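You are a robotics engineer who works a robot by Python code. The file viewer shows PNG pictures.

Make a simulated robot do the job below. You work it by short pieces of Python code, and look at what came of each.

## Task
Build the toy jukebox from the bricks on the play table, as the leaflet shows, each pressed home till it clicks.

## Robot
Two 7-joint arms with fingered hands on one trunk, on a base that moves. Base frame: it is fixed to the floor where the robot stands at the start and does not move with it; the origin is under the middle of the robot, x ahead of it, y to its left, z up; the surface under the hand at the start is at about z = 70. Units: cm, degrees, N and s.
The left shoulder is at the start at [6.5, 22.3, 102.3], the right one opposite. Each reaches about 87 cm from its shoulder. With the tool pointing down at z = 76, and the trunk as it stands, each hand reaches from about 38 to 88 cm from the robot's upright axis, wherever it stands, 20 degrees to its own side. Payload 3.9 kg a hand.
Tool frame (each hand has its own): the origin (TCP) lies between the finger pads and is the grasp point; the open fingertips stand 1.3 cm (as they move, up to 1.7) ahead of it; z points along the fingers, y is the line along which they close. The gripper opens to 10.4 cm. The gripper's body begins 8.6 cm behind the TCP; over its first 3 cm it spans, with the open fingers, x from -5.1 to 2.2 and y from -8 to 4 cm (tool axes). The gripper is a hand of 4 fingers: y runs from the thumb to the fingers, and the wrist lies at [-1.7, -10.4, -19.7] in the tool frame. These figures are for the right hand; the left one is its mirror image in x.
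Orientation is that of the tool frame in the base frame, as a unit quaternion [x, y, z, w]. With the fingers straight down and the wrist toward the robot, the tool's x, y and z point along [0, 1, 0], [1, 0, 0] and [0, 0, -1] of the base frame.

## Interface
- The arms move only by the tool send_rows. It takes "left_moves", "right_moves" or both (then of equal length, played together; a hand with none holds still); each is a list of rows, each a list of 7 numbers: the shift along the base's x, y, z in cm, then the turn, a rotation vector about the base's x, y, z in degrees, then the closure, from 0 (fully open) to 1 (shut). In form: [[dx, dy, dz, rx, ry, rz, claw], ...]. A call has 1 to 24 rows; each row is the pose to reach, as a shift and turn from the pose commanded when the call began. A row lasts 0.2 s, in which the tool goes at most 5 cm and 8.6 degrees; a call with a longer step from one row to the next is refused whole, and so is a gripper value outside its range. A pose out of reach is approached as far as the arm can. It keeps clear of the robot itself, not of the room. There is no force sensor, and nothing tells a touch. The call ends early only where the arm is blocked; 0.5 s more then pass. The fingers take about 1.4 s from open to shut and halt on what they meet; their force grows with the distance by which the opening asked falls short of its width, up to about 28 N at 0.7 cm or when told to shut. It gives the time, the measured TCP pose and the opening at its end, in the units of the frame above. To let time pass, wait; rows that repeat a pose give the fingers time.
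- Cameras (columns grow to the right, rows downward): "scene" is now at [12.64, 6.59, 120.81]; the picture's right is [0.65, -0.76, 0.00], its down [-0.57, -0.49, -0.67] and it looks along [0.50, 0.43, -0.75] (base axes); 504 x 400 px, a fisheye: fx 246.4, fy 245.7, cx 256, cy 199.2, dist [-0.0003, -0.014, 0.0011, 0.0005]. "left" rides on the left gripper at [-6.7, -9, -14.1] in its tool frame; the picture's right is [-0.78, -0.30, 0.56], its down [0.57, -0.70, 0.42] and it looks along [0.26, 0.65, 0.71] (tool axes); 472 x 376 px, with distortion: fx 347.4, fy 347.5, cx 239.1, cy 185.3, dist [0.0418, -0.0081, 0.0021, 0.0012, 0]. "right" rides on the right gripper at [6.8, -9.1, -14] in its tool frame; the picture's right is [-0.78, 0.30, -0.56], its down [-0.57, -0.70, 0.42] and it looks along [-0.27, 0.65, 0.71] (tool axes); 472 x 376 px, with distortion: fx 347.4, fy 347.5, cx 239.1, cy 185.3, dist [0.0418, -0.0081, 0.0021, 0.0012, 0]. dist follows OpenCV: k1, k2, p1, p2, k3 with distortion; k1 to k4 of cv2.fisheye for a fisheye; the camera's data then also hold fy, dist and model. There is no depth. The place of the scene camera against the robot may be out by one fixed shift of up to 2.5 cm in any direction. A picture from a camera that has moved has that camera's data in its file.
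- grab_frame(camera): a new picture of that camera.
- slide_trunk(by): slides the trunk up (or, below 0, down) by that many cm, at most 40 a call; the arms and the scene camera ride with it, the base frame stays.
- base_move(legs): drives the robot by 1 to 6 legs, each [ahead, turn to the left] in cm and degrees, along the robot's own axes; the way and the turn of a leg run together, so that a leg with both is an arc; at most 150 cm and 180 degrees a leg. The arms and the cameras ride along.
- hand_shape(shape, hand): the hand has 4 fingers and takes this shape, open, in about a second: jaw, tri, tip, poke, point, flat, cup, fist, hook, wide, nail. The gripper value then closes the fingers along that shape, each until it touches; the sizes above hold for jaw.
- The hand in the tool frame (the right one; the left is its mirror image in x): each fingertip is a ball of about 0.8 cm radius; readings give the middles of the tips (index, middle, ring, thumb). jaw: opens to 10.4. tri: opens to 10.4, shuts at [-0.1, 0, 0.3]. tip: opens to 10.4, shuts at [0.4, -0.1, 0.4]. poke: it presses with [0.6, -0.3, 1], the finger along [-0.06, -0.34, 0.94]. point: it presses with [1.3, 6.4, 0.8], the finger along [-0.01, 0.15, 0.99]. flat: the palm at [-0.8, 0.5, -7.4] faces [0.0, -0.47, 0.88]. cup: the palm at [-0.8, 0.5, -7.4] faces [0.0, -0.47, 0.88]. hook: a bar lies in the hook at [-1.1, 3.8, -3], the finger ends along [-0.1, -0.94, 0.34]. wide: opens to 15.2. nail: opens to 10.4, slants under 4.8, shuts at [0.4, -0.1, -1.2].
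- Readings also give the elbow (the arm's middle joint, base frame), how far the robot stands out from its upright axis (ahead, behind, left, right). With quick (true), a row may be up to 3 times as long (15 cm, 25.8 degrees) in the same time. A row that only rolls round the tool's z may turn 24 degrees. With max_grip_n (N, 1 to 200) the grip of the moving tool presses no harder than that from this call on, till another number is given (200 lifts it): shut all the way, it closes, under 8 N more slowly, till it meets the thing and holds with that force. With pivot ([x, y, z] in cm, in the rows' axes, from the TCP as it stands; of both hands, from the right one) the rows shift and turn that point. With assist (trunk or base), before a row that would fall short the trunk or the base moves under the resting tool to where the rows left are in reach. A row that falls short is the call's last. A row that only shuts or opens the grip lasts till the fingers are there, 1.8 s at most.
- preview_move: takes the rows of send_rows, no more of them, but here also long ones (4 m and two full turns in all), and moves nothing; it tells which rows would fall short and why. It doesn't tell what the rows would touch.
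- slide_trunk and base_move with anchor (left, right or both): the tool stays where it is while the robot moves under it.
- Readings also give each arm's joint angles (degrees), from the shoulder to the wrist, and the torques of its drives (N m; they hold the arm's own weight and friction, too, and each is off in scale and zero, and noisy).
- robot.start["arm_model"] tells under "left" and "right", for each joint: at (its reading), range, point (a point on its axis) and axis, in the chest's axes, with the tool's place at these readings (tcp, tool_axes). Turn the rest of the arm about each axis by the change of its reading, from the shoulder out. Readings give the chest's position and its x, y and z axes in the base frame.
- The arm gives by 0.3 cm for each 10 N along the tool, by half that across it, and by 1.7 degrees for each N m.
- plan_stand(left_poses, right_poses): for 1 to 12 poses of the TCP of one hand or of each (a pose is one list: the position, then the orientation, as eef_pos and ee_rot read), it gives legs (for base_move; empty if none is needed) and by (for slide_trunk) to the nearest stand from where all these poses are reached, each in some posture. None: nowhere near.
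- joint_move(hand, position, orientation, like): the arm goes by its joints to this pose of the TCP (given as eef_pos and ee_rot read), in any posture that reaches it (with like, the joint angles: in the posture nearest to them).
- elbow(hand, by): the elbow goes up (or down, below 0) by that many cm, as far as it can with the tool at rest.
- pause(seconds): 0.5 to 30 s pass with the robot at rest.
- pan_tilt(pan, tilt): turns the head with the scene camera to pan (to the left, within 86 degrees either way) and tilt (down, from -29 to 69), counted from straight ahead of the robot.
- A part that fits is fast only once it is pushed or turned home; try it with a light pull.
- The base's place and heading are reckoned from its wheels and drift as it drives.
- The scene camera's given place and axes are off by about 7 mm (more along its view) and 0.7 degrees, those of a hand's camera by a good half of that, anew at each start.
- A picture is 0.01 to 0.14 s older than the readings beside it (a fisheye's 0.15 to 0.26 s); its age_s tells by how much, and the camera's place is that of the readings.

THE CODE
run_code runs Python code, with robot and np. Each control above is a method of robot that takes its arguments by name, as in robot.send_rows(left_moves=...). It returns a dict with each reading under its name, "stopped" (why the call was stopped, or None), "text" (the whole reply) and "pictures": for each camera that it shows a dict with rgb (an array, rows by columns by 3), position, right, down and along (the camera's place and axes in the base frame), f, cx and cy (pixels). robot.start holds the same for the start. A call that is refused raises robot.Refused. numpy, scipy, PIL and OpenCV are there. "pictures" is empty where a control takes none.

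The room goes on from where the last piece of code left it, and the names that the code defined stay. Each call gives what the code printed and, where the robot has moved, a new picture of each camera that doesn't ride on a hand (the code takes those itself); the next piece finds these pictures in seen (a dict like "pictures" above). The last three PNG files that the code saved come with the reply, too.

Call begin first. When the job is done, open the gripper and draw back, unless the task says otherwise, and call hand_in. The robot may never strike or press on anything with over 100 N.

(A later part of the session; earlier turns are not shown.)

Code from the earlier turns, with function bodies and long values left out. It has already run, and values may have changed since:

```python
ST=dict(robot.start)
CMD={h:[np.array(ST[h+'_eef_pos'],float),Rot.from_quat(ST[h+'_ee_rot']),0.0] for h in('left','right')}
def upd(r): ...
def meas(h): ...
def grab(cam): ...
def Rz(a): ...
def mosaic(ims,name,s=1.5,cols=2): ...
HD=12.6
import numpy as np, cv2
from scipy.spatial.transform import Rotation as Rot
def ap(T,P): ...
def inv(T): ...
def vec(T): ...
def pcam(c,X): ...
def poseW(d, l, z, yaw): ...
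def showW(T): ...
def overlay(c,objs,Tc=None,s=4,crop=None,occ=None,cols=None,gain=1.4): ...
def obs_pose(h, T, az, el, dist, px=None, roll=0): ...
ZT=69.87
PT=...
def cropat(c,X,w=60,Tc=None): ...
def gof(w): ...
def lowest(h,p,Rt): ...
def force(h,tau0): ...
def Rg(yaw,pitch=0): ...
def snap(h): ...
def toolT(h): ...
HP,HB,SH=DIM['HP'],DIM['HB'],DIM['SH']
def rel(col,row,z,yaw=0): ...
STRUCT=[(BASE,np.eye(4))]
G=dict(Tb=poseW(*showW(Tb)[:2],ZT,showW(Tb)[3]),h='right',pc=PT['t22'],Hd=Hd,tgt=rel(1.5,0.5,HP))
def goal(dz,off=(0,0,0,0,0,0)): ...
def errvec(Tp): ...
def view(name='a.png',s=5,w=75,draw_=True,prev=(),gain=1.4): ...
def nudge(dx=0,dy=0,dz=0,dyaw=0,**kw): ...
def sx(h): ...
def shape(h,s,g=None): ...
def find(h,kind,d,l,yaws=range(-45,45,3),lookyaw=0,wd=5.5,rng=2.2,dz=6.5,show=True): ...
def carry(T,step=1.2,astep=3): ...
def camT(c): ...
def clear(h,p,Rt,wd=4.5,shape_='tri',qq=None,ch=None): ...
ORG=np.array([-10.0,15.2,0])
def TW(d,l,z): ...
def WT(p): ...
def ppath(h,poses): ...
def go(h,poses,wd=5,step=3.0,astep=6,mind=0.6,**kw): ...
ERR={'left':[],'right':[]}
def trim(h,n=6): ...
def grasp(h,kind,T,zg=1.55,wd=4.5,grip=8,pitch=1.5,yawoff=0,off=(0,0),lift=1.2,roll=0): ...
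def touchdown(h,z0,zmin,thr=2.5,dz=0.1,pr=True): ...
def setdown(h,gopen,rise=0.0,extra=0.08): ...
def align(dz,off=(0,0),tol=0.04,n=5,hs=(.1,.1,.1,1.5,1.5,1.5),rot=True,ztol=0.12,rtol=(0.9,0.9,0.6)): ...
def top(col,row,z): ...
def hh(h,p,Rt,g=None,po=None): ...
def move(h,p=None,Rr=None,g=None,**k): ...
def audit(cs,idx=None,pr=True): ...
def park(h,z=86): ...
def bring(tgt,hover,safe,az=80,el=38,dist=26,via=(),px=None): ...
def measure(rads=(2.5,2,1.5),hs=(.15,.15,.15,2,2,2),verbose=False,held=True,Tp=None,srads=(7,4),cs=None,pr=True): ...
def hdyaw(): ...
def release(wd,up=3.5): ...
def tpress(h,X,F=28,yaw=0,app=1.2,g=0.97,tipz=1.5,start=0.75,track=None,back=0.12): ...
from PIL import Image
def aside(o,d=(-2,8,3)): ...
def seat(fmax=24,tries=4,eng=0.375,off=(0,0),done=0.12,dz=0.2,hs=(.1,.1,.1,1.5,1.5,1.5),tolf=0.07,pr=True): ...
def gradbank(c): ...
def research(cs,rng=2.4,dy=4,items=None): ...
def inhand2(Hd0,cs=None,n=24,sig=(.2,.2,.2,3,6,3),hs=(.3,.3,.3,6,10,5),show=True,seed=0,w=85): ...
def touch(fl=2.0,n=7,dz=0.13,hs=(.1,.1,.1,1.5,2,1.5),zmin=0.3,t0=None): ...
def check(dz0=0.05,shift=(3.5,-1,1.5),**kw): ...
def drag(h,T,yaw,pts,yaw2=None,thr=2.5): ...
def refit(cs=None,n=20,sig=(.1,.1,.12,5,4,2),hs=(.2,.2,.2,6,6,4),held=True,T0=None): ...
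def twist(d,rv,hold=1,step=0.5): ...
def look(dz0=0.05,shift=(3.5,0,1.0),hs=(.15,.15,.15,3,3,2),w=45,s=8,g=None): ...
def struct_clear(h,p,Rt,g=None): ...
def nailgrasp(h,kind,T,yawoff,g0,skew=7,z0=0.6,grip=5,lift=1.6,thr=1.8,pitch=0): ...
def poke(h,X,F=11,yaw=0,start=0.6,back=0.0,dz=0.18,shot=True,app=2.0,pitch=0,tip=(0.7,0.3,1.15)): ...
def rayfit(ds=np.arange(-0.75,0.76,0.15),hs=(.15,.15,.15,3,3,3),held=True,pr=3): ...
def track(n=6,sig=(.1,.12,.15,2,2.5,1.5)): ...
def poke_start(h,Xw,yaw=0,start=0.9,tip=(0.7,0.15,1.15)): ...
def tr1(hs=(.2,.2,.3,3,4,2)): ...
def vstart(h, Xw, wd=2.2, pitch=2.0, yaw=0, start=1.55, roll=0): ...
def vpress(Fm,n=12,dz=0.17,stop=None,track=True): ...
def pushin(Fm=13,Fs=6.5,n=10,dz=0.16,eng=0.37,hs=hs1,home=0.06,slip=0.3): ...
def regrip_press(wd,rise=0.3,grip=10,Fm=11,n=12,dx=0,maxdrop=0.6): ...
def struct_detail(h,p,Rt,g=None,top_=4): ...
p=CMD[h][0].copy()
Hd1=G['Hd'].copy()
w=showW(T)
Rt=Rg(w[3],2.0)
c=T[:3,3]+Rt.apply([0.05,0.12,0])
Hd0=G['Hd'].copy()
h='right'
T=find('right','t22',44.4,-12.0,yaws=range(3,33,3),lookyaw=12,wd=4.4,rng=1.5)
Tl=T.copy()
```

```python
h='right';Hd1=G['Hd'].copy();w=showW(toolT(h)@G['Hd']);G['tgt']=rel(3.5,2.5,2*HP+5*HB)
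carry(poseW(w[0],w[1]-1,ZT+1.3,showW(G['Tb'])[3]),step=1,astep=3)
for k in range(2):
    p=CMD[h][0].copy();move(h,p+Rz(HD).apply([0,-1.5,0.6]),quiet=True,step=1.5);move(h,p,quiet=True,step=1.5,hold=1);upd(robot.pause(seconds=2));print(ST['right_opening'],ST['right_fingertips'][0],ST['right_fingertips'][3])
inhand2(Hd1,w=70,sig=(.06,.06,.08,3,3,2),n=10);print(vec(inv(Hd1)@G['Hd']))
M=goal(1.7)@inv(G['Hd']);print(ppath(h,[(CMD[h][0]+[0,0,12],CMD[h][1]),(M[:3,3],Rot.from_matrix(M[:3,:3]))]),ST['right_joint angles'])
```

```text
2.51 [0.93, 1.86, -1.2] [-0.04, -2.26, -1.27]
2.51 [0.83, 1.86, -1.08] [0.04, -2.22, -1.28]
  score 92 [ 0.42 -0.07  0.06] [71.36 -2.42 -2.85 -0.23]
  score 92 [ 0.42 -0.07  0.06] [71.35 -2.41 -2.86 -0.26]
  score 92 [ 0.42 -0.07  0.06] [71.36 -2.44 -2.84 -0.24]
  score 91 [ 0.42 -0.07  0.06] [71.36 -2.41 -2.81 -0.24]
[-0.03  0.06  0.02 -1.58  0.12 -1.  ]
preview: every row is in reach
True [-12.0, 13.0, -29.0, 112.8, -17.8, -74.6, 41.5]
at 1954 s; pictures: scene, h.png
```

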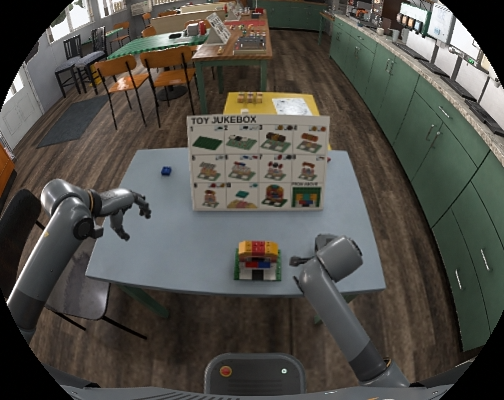

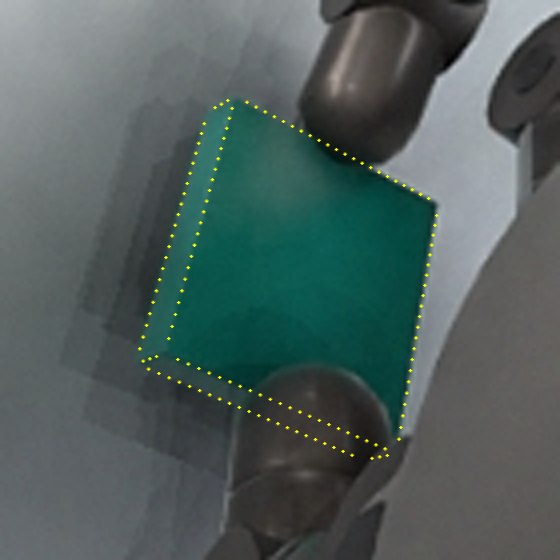

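```python
bring(rel(3.5,2.5,2*HP+5*HB),hover=1.6,safe=13.0,az=70,el=34)
rayfit(ds=np.arange(-0.3,0.31,0.15));refit(n=6,sig=(.06,.06,.08,3,3,1.5));print(hh('left',*CMD['left'][:2]),struct_clear('left',*CMD['left'][:2]),ST['right_joint angles']);view(w=65,s=5,gain=1.5);
```

```text
preview: every row is in reach
right at [44.73  3.14 82.97] q [  13.    8.  -51.  114.  -17. -103.   60.] elbow [ 15. -20.  89.] min clear 17.7 arm clear 17.7
opening 2.49
err [-0.27  0.06  1.72 -0.53 -2.01  0.2 ] | inl [(1218, 0.84, 8), (95, 1.0, 0), (947, 0.86, 6), (98, 0.93, 0)] | plate [44.74  3.35 -1.82] | Hd [ 0.42 -0.13  0.08]
err [-0.27  0.06  1.72 -0.49 -2.08  0.23] | inl [(1218, 0.84, 8), (95, 1.0, 0), (947, 0.86, 6), (97, 0.94, 0)] | plate [44.73  3.34 -1.83] | Hd [ 0.42 -0.13  0.09]
  score 188 d 0.15 [-0.26  0.06  1.72 -0.46 -2.09  0.22]
  score 188 d 0.30 [-0.26  0.06  1.71 -0.42 -2.1   0.23]
  score 187 d 0.00 [-0.27  0.05  1.72 -0.52 -2.08  0.2 ]
  score 187 [-0.27  0.05  1.72 -0.51 -2.08  0.21]
  score 187 [-0.27  0.06  1.72 -0.37 -2.05  0.27]
  score 186 [-0.27  0.05  1.72 -0.56 -2.07  0.16]
  score 186 [-0.27  0.05  1.72 -0.56 -2.1   0.2 ]
  score 185 [-0.27  0.05  1.73 -0.61 -2.09  0.16]
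4.713503670880738 8.646031661964859 [12.8, 9.3, -52.0, 113.2, -16.8, -102.7, 61.5]
at 1966 s; pictures: scene, a.png
```

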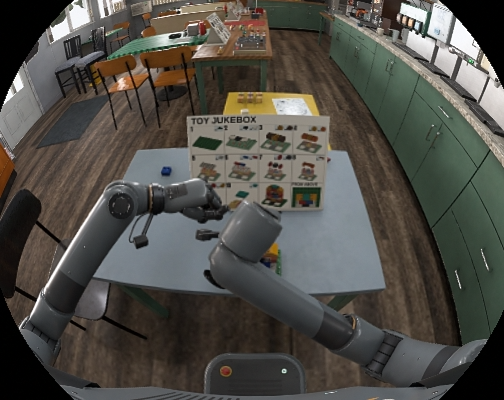

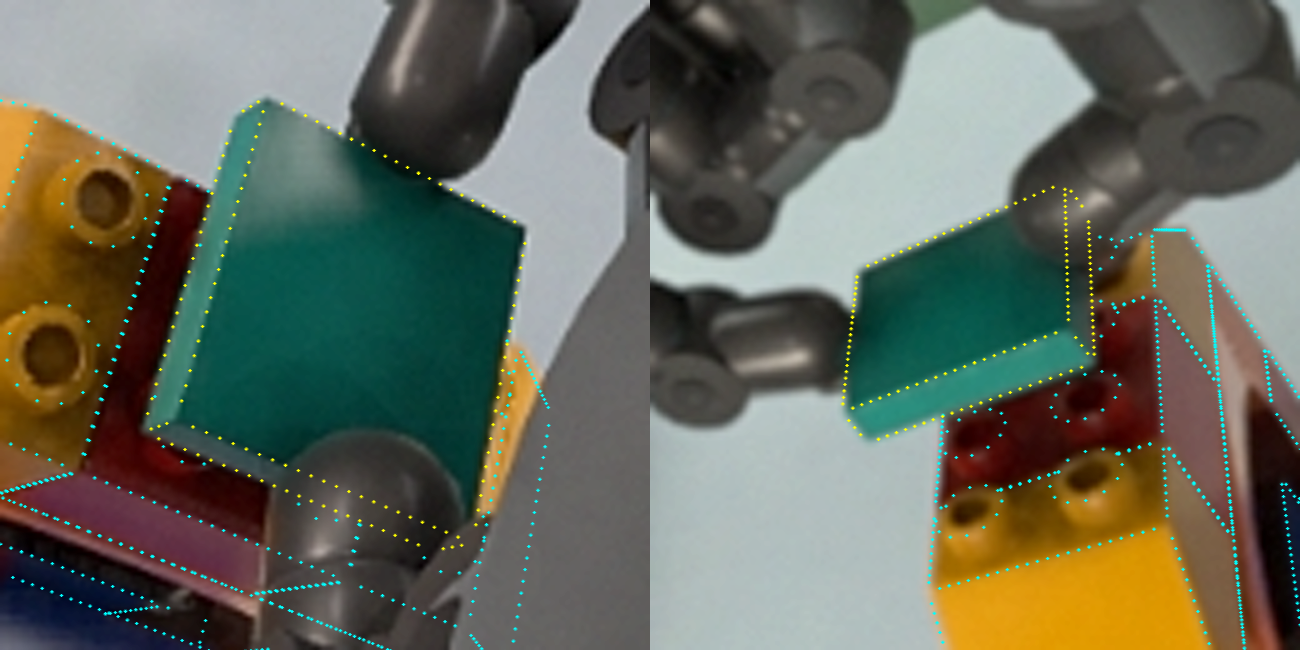

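```python
hs2=(.1,.1,.1,1.5,2,1.5)
align(1.15,tol=0.05,hs=hs2,n=3,rtol=(1.5,1.3,0.6))
align(0.7,tol=0.03,hs=hs2,n=5,rtol=(1.8,1.6,0.6))
e=errvec(G['Tp']);print(ST['right_opening'])
if np.abs(e[:2]).max()<0.06 and np.abs(e[3:5]).max()<2.5:
    e=touch(fl=3.0,hs=hs2,n=6,zmin=0.28)
view(w=55,s=6,gain=1.5);
```

```text
err [ 0.    0.03  1.15 -0.5  -0.44  0.25] | inl [(1120, 0.83, 8), (94, 1.0, 0), (903, 0.86, 5), (92, 0.98, 0)] | plate [44.71  3.32 -1.83] | Hd [ 0.42 -0.12  0.09]
err [-0.07  0.04  0.84 -0.55 -0.3   0.22] | inl [(1081, 0.84, 8), (95, 0.97, 0), (883, 0.87, 5), (93, 0.96, 0)] | plate [44.66  3.33 -1.84] | Hd [ 0.42 -0.13  0.08]
err [ 0.04  0.04  0.72 -0.54 -0.27  0.26] | inl [(1098, 0.84, 8), (95, 0.94, 0), (890, 0.87, 5), (98, 0.98, 0)] | plate [44.72  3.34 -1.79] | Hd [ 0.42 -0.13  0.08]
err [ 0.04  0.04  0.73 -0.63 -0.26  0.25] | inl [(1089, 0.84, 8), (95, 0.95, 0), (881, 0.87, 5), (98, 0.98, 0)] | plate [44.72  3.34 -1.79] | Hd [ 0.42 -0.14  0.07]
err [ 0.03 -0.05  0.72 -0.39 -0.26  0.23] | inl [(1087, 0.84, 8), (95, 0.97, 0), (903, 0.86, 5), (96, 0.92, 0)] | plate [44.74  3.37 -1.79] | Hd [ 0.42 -0.13  0.08]
err [ 0.04 -0.05  0.72 -0.4  -0.26  0.2 ] | inl [(1090, 0.85, 8), (95, 0.95, 0), (882, 0.87, 5), (96, 0.88, 0)] | plate [44.74  3.37 -1.77] | Hd [ 0.42 -0.13  0.08]
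2.48
  e [ 0.02 -0.04  0.51 -0.59 -0.28  0.21] F [ 0.6 -0.2 -0.9] Hd [ 0.42 -0.13  0.08] op 2.48
  e [ 0.04 -0.    0.4  -0.67 -0.05  0.1 ] F [ 0.   0.1 -0.8] Hd [ 0.42 -0.13  0.08] op 2.48
  e [ 0.04 -0.    0.37 -0.32  0.12  0.09] F [-0.1  0.4 -2.9] Hd [ 0.41 -0.13  0.07] op 2.52
  e [ 0.04  0.    0.36 -0.14  0.76  0.08] F [ 1.1  0.6 -5.7] Hd [ 0.42 -0.14  0.05] op 2.56
at 1974 s; pictures: scene, a.png
```

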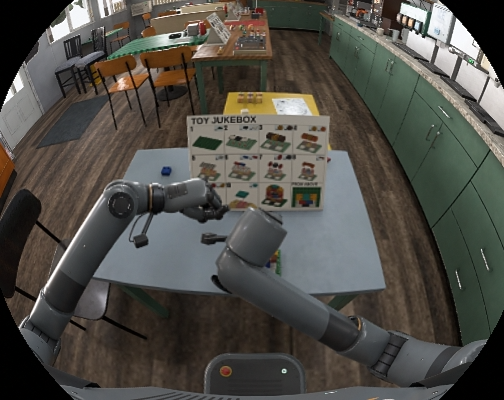

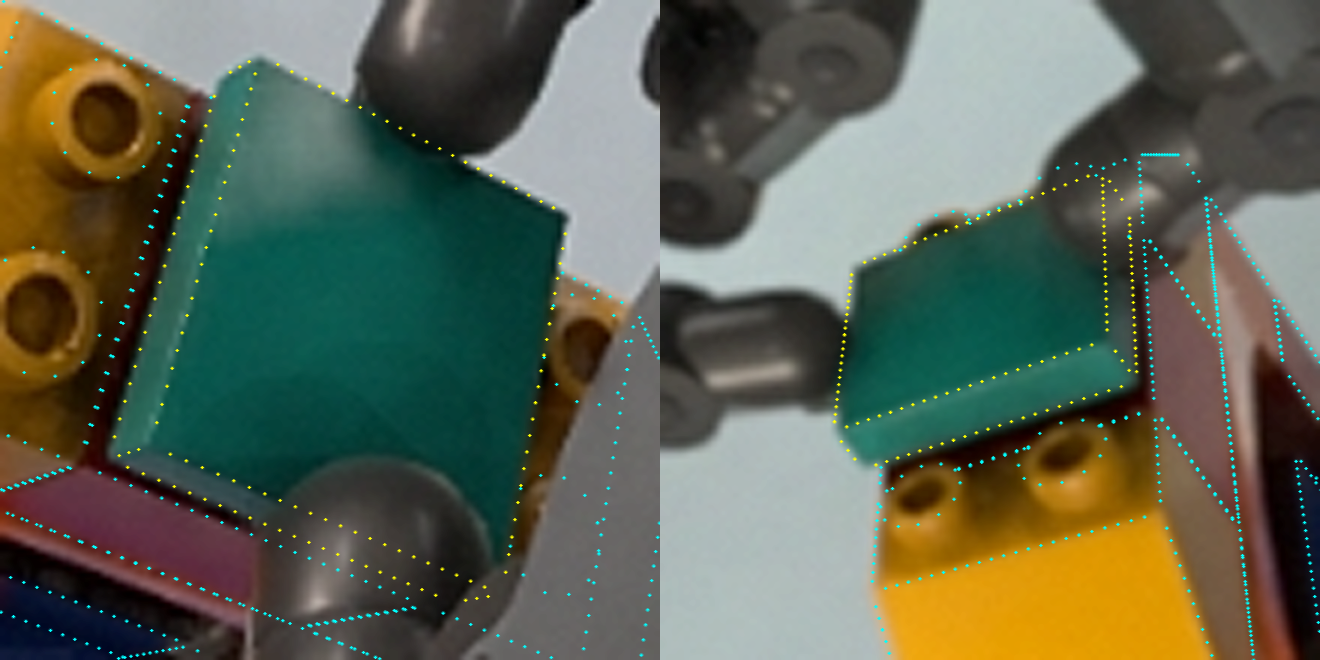

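```python
h='right';n=len(ERR[h])
nudge(dz=0.22);print(force(h,G['tau0']).round(1))
move(h,g=gof(4.2),quiet=True,hold=2,max_grip_n=200);del ERR[h][n:]
move(h,CMD[h][0]+[0,0,1.5],quiet=True,step=0.4);move(h,CMD[h][0]+[0,0,3.3],Rg(-2,1),quiet=True,step=1,hold=1)
e=measure(Tp=G['Tp'],held=False,hs=hs2)
assert e[2]<0.39 and np.abs(e[:2]).max()<0.08
aside('left',(0,1.5,0.3));print('hh open',hh(h,*CMD[h][:2],0.0))
vstart('right',ap(G['Tp'],[0,0,HP]),wd=1.2,pitch=1.5,start=1.75)
e=vpress(15,n=16,stop=lambda e,F:(F[2]<-9 and e[2]>0.37))
view(w=55,s=6,gain=1.5);
```

```text
[-0.3  0.2 -0.7]
err [ 0.03  0.01  0.32 -1.21 -0.64 -0.38] | inl [(886, 0.8, 10), (137, 0.92, 0), (908, 0.88, 6), (131, 0.89, 0)] | plate [44.67  3.45 -1.6 ] | Hd [ 0.42 -0.14  0.05]
hh open 6.652498090452047
tips [[ 0.83  1.23  0.42]
 [-1.09  1.38  0.35]
 [-0.01 -1.48  0.42]] 1.15
  v 1.70 [ 0.02 -0.01  0.36 -0.4   0.78 -0.04] [ 0.8 -0.3 -1. ] 1.16
  v 1.45 [ 0.02 -0.01  0.37 -0.31  0.79  0.19] [ 1.4 -0.  -1.6] 1.16
  v 1.41 [ 0.02 -0.01  0.37 -0.28  0.72  0.13] [-0.1 -0.4 -2.3] 1.18
  v 1.31 [ 0.02 -0.01  0.37 -0.34  1.29  0.16] [-0.3  0.2 -4.3] 1.12
  v 1.26 [ 0.01 -0.01  0.34 -0.76  2.21  0.02] [ 1.5  0.8 -7.4] 1.28
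  v 1.26 [ 0.01 -0.01  0.27 -1.11  3.94  0.06] [ 0.7  1.  -8.8] 1.11
  v 1.19 [ 0.01 -0.1   0.18 -0.    5.3   0.71] [  2.5   1.3 -10.6] 1.05
  v 1.04 [ 0.03 -0.05  0.07 -0.11  2.55  0.77] [  1.3   0.6 -12. ] 1.46
  v 0.89 [-0.   -0.09  0.11 -0.13  0.58 -0.44] [  2.8   1.  -13. ] 1.47
  v 0.86 [-0.03 -0.09  0.09  0.15  0.45 -0.56] [  3.5   0.4 -16.4] 1.46
at 1992 s; pictures: scene, a.png
```

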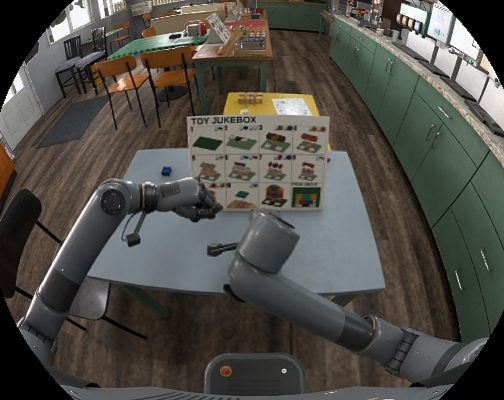

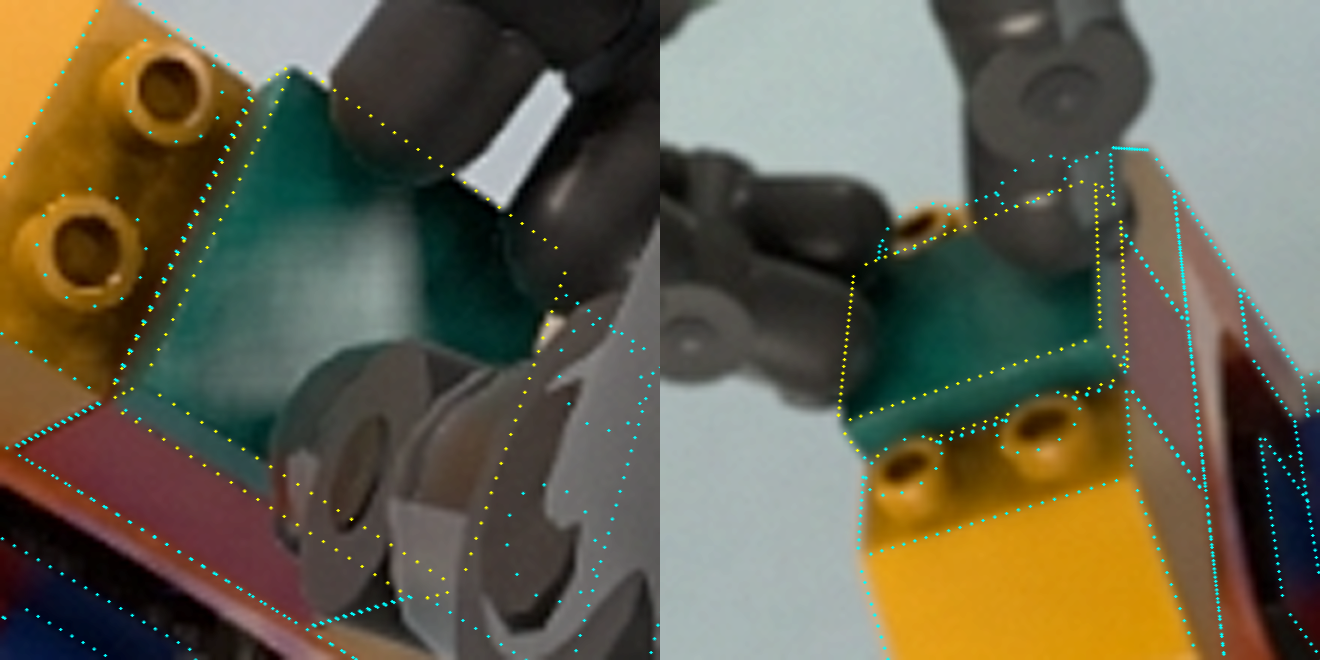

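```python
h='right';k=len(ERR[h])
move(h,G['pk']+[0,0,1.4],quiet=True,step=0.3,hold=1);move(h,G['pk']+[0,0,3.2],quiet=True,step=0.8);del ERR[h][k:]
e=check(0.03,w=65,s=5);refit(n=6,held=False,sig=(.05,.05,.08,2,2,1))
STRUCT.append((PT['t22'],rel(3.5,2.5,2*HP+5*HB)));print(len(STRUCT))
```

```text
plate [44.74  3.34 -0.66] was [44.68  3.43 -1.6 ] score 4.31 [(1358, 0.74, 6), (1158, 0.85, 9)]
err [ 0.05  0.   -0.03 -0.72 -0.73 -0.15] | inl [(1117, 0.83, 6), (116, 0.84, 0), (998, 0.88, 9), (118, 0.94, 0)] | plate [44.74  3.35 -0.61] | Hd [ 0.42 -0.14  0.05]
  score 217 [ 0.04 -0.   -0.02 -0.84 -0.89 -0.31]
  score 209 [ 0.05  0.   -0.03 -0.78 -0.81 -0.18]
  score 209 [ 0.05  0.   -0.03 -0.79 -0.81 -0.21]
  score 209 [ 0.05  0.   -0.03 -0.74 -0.76 -0.14]
  score 209 [ 0.05  0.   -0.03 -0.81 -0.82 -0.18]
22
at 1997 s; pictures: scene, a.png
```

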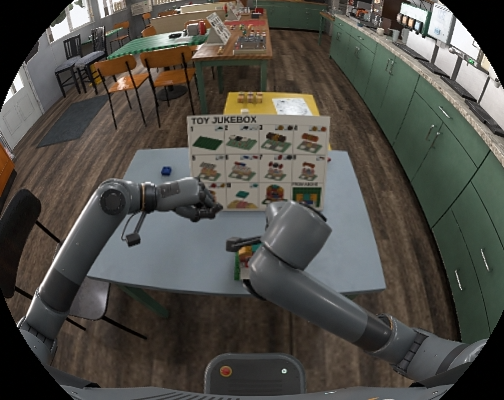

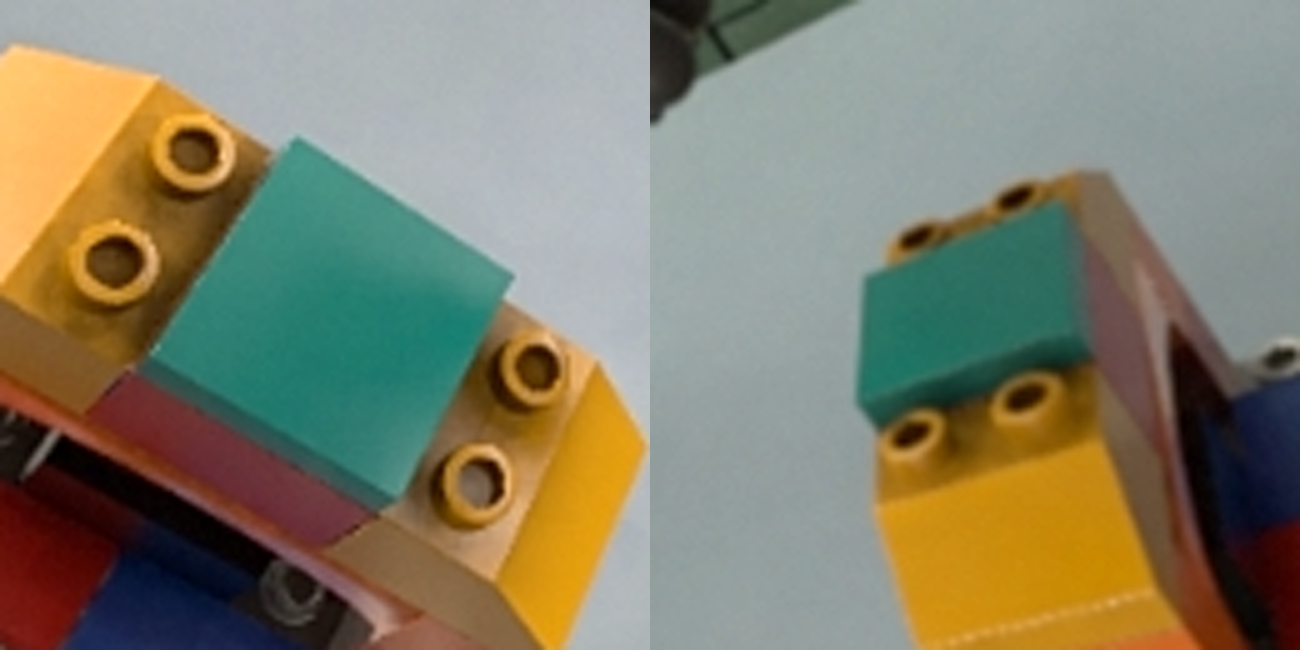

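```python
move('right',CMD['right'][0]+Rz(HD).apply([0,-10,1]),quiet=True);shape('right','fist',1)
move('left',CMD['left'][0]+Rz(HD).apply([-2,5,1]),quiet=True)
Xc=ap(G['Tb'],top(3.5,2.5,6.0))
def safe_obs(h,X,az,el,dist,px):
    p,Ro,x=obs_pose(h,X,az if h=='left' else -az,el,dist,px=px);p0,R0_=CMD[h][0],CMD[h][1];pv=p+Rz(HD).apply([0,-sx(h)*2,2.5]);m=99
    for a,Ra,b,Rb in ((p0,R0_,pv,Ro),(pv,Ro,p,Ro)):
        for t in np.linspace(0,1,8): m=min(m,struct_clear(h,a+(b-a)*t,Rot.from_rotvec((Rb*Ra.inv()).as_rotvec()*t)*Ra))
    print(h,WT(p).round(1),x.round(),'struct %.1f low %.1f'%(m,lowest(h,p,Ro)-ZT));assert m>3 and lowest(h,p,Ro)-ZT>3.5
    go(h,[(pv,Ro),(p,Ro)],wd=3,hold=1)
safe_obs('left',Xc,40,14,26,(372,190));safe_obs('right',Xc,40,14,26,(106,190))
cs=[snap('left'),snap('right')];r=research(cs,rng=0.8,dy=2);A=audit(cs)
mosaic([overlay(c,[],s=4,crop=cropat(c,Xc,115),gain=1.4) for c in cs],'a.png',1,2)
```

```text
left [42.6 14.7 79.1] [-39.  47.] struct 4.5 low 6.1
preview: every row is in reach
left at [42.57 14.69 79.07] q [-31.  26. -16. 127.  87. -21. -72.] elbow [-6. 38. 94.] min clear 21.2 arm clear 20.2
right [42.7 -8.  78.9] [39. 47.] struct 4.4 low 6.0
preview: every row is in reach
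right at [42.76 -8.03 79.12] q [-26.  39. -30. 115. -10.  12.  27.] elbow [ -4. -34.  96.] min clear 21.2 arm clear 20.1
plate [44.68  3.48 -0.66] was [44.75  3.34 -0.62] score 4.23 [(1723, 0.82, 5), (1698, 0.88, 7)]
1 tile [-0.02 -0.02 -0.03 -0.5  -0.11  0.03] [(127, 0), (17, 0)]
2 tile [ 0.01  0.02 -0.05  0.21 -0.34 -0.01] [(45, 0), (44, 0)]
3 tile [-0.   -0.03 -0.02 -0.65 -0.16  0.09] [(34, 0), (91, 0)]
4 brick [ 0.06  0.    0.   -0.09 -0.23 -0.22] [(97, 0), (33, 0)]
5 brick [ 0.    0.01 -0.05  0.1   0.04 -0.11] [(17, 0), (33, 0)]
6 brick [-0.03 -0.02 -0.01 -0.51  0.29 -0.04] [(39, 0), (90, 0)]
7 brick [ 0.03 -0.02  0.02 -0.07 -0.3  -0.7 ] [(99, 0), (36, 0)]
8 brick [ 0.01 -0.09  0.01  0.23  0.01  0.09] [(17, 0), (30, 0)]
9 brick [-0.    0.01  0.   -0.11 -0.11  0.11] [(38, 0), (99, 0)]
10 plate [ 0.01  0.02  0.    0.11 -0.19 -0.08] [(149, 0), (75, 0)]
11 plate [-0.    0.01  0.01  0.38 -0.06 -0.05] [(81, 0), (149, 0)]
12 tile [-0.03 -0.01 -0.03 -1.03 -0.33 -0.08] [(86, 0), (100, 0)]
13 tile [-0.01  0.02 -0.04 -0.99  0.03  0.06] [(94, 0), (91, 0)]
14 brick [-0.01 -0.03  0.   -0.51 -0.01  0.64] [(31, 0), (95, 0)]
15 brick [-0.    0.01 -0.01 -0.26 -0.   -0.47] [(93, 0), (31, 0)]
16 brick [-0.01  0.02 -0.    0.05 -0.13 -0.08] [(16, 0), (35, 0)]
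17 arch [ 0.    0.01  0.01  0.11  0.04 -0.04] [(170, 0), (172, 0)]
18 slope [-0.   -0.02  0.    0.02 -0.37 -0.79] [(125, 0), (56, 0)]
19 brick [-0.01 -0.03  0.02  0.08  0.02  1.08] [(40, 0), (48, 0)]
20 slope [-0.01  0.01  0.01 -0.06 -0.42  0.11] [(53, 0), (124, 0)]
21 tile [0.01 0.02 0.01 0.49 0.01 0.05] [(36, 0), (59, 0)]
at 2006 s; pictures: scene, a.png
```

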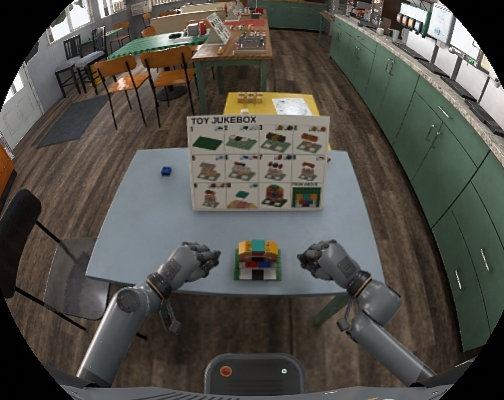

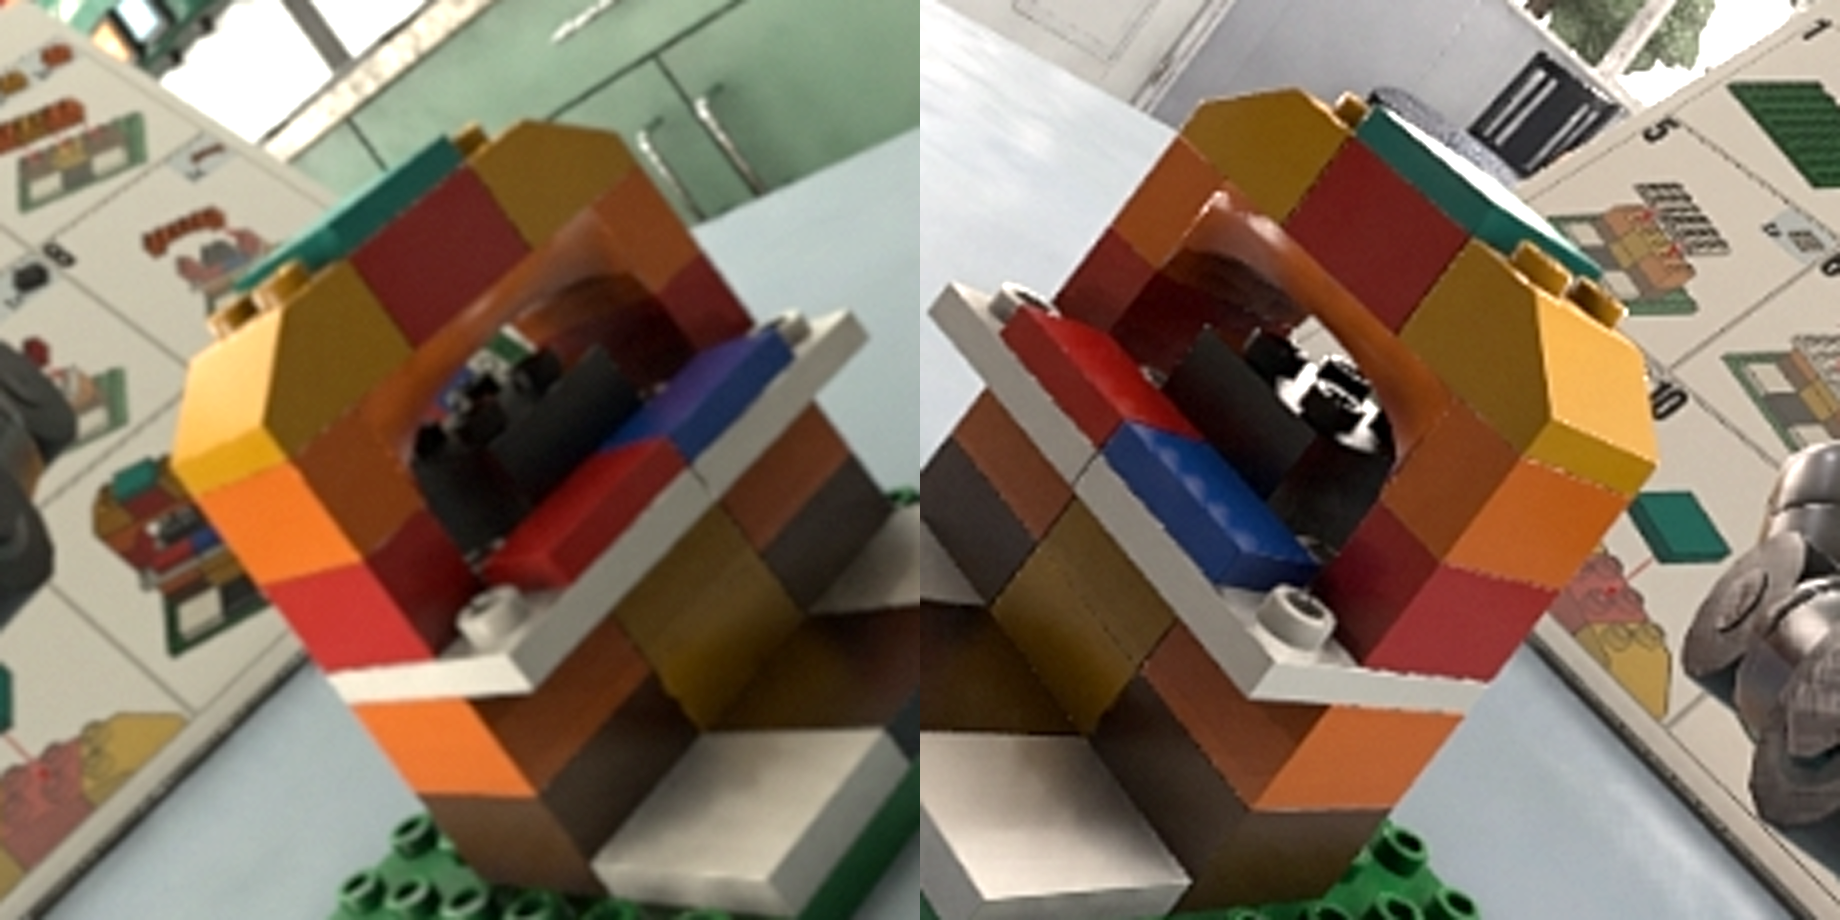

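```python
for h in ('left','right'):
    move(h,CMD[h][0]+Rz(HD).apply([0,-sx(h)*6,8]),quiet=True)
go('left',[(TW(48,32,ZT+20),Rg(-20,15))],wd=3)
go('right',[(TW(48,-17,ZT+16),Rg(5,20))],wd=3)
p,Ro,x=obs_pose('right',TW(65.3,-8,ZT+3.8),-8,30,27,px=(150,170));print(WT(p),x,clear('right',p,Ro,3,'fist'),struct_clear('right',p,Ro),lowest('right',p,Ro)-ZT)
assert clear('right',p,Ro,3,'fist')[0]>2.5 and struct_clear('right',p,Ro)>3.5 and lowest('right',p,Ro)-ZT>3.5
go('right',[(p,Ro)],wd=3,hold=1);c=grab('right')
def rectify(c,P,W,H):
    u=pcam(c,ap(inv(camT(c)),P.reshape(-1,3))).reshape(H,W,2).astype(np.float32);return cv2.remap(c['rgb'],u[...,0],u[...,1],cv2.INTER_CUBIC)
W,H=1200,600;ll,ss=np.meshgrid(np.linspace(3,-18.5,W),np.linspace(10.7,0,H));a=np.arctan2(15.2,26.2)
P=ORG+Rz(HD).apply(np.c_[63.2+ss.ravel()*np.sin(a),ll.ravel(),ZT+0.1+ss.ravel()*np.cos(a)])
Image.fromarray(np.clip(rectify(c,P,W,H)*1.3,0,255).astype(np.uint8)).save('l.png')
s=grab('scene');u=pcam(s,ap(inv(camT(s)),(G['Tb'][:3,3]+[0,0,5])[None]))[0].astype(int)
Image.fromarray(s['rgb'][u[1]-45:u[1]+45,u[0]-45:u[0]+45]).resize((720,720),Image.LANCZOS).save('s.png')
```

```text
preview: every row is in reach
left at [48.05 31.98 89.85] q [-15.  33.   2. 137.  37. -64.   1.] elbow [ 2. 43. 93.] min clear 23.1 arm clear 21.0
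preview: every row is in reach
right at [ 48.03 -16.97  85.91] q [-15.  46. -25. 135.  -6. -53.  48.] elbow [  2. -38.  96.] min clear 20.1 arm clear 18.0
[ 57.27 -15.5   77.88] [10.64 24.26] (np.float64(8.00562899078167), np.int64(7), np.float64(12.99043300258684)) 9.209169099377807 6.7811348290198055
preview: every row is in reach
right at [ 57.36 -15.49  77.95] q [ -1.  38. -31. 107.  -9. -34.  47.] elbow [  9. -34.  93.] min clear 8.0 arm clear 6.1
at 2014 s; pictures: scene, l.png, s.png
```

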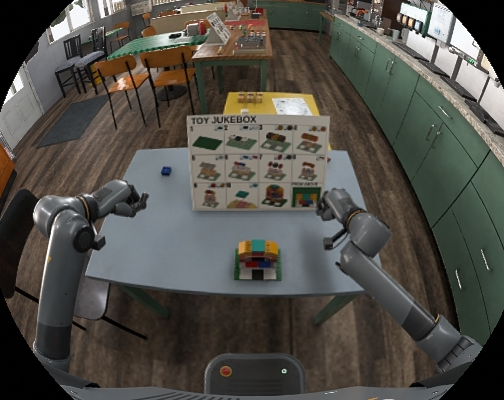

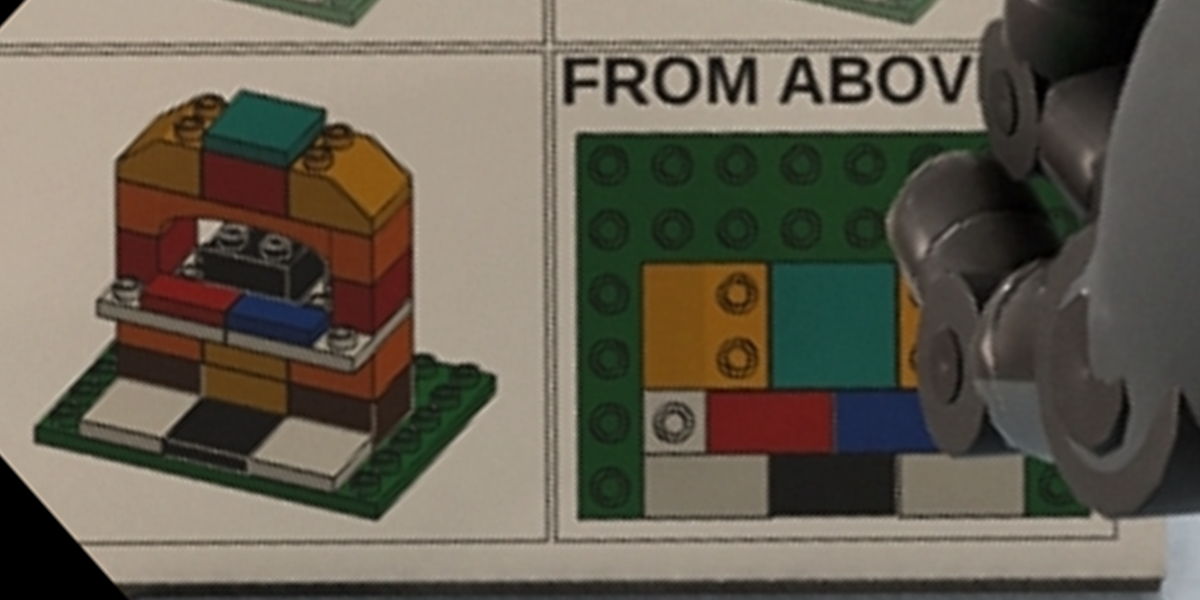

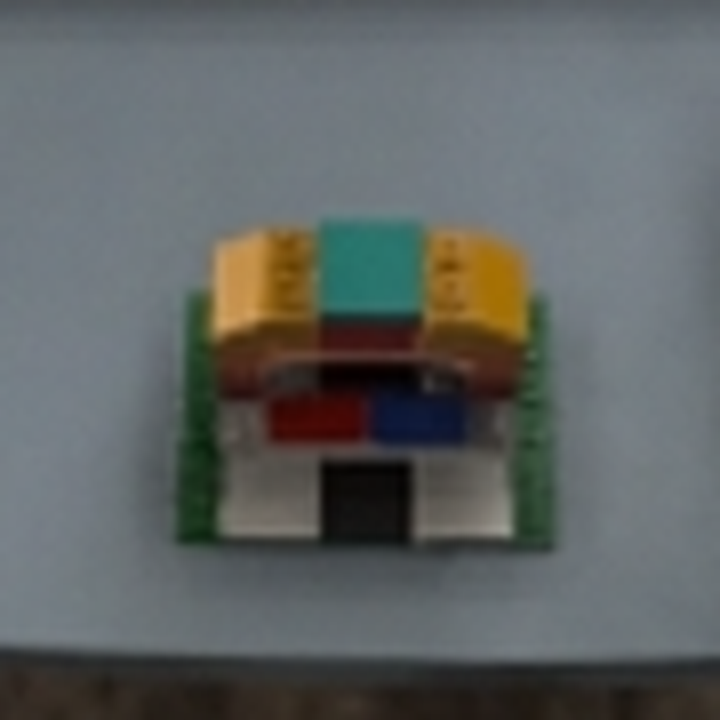

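```python
go('right',[(TW(50,-24,ZT+18),Rg(10,20)),(TW(47,-28,ZT+22),Rg(15,20))],wd=3)
go('left',[(TW(47,36,ZT+22),Rg(-15,20))],wd=3)
for h in ('left','right'):
    shape(h,'jaw');move(h,g=0.0,quiet=True,hold=2,max_grip_n=200);print(h,ST[h+'_opening'],WT(meas(h)[0]).round(1),'clear of build %.0f'%struct_clear(h,*CMD[h][:2]))
upd(robot.pause(seconds=3))
c=grab('scene');Image.fromarray(c['rgb'][90:320,60:430]).resize((1480,920),Image.LANCZOS).save('s.png')
```

```text
preview: every row is in reach
right at [ 46.98 -28.07  91.96] q [-38.  76.   9. 137.  30. -28.  41.] elbow [ -1. -45. 112.] min clear 9.5 arm clear 23.6
preview: every row is in reach
left at [46.98 36.   91.92] q [-21.  31.  10. 140.  40. -60.  -1.] elbow [-1. 42. 94.] min clear 23.5 arm clear 24.3
left 9.68 [47.  36.  91.9] clear of build 28
right 9.38 [ 47.  -28.1  91.9] clear of build 27
at 2024 s; pictures: scene, s.png
```

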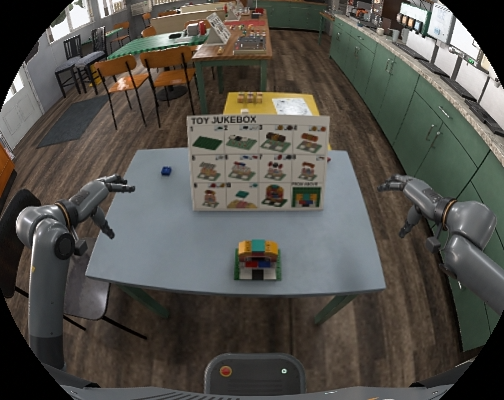

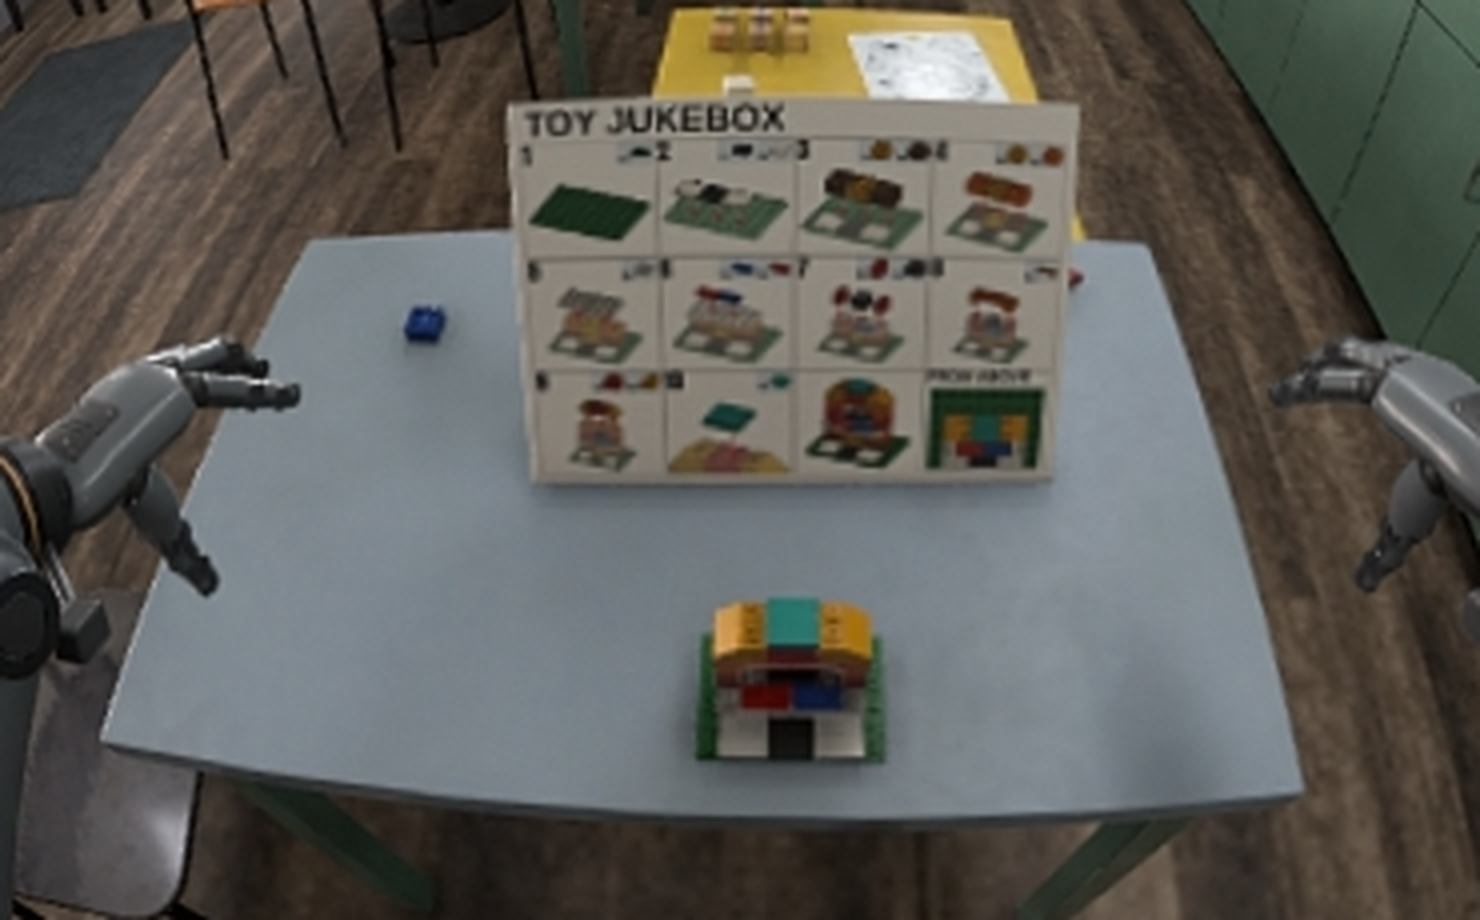

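Request:
hand_in()

```text
Handed in.
```

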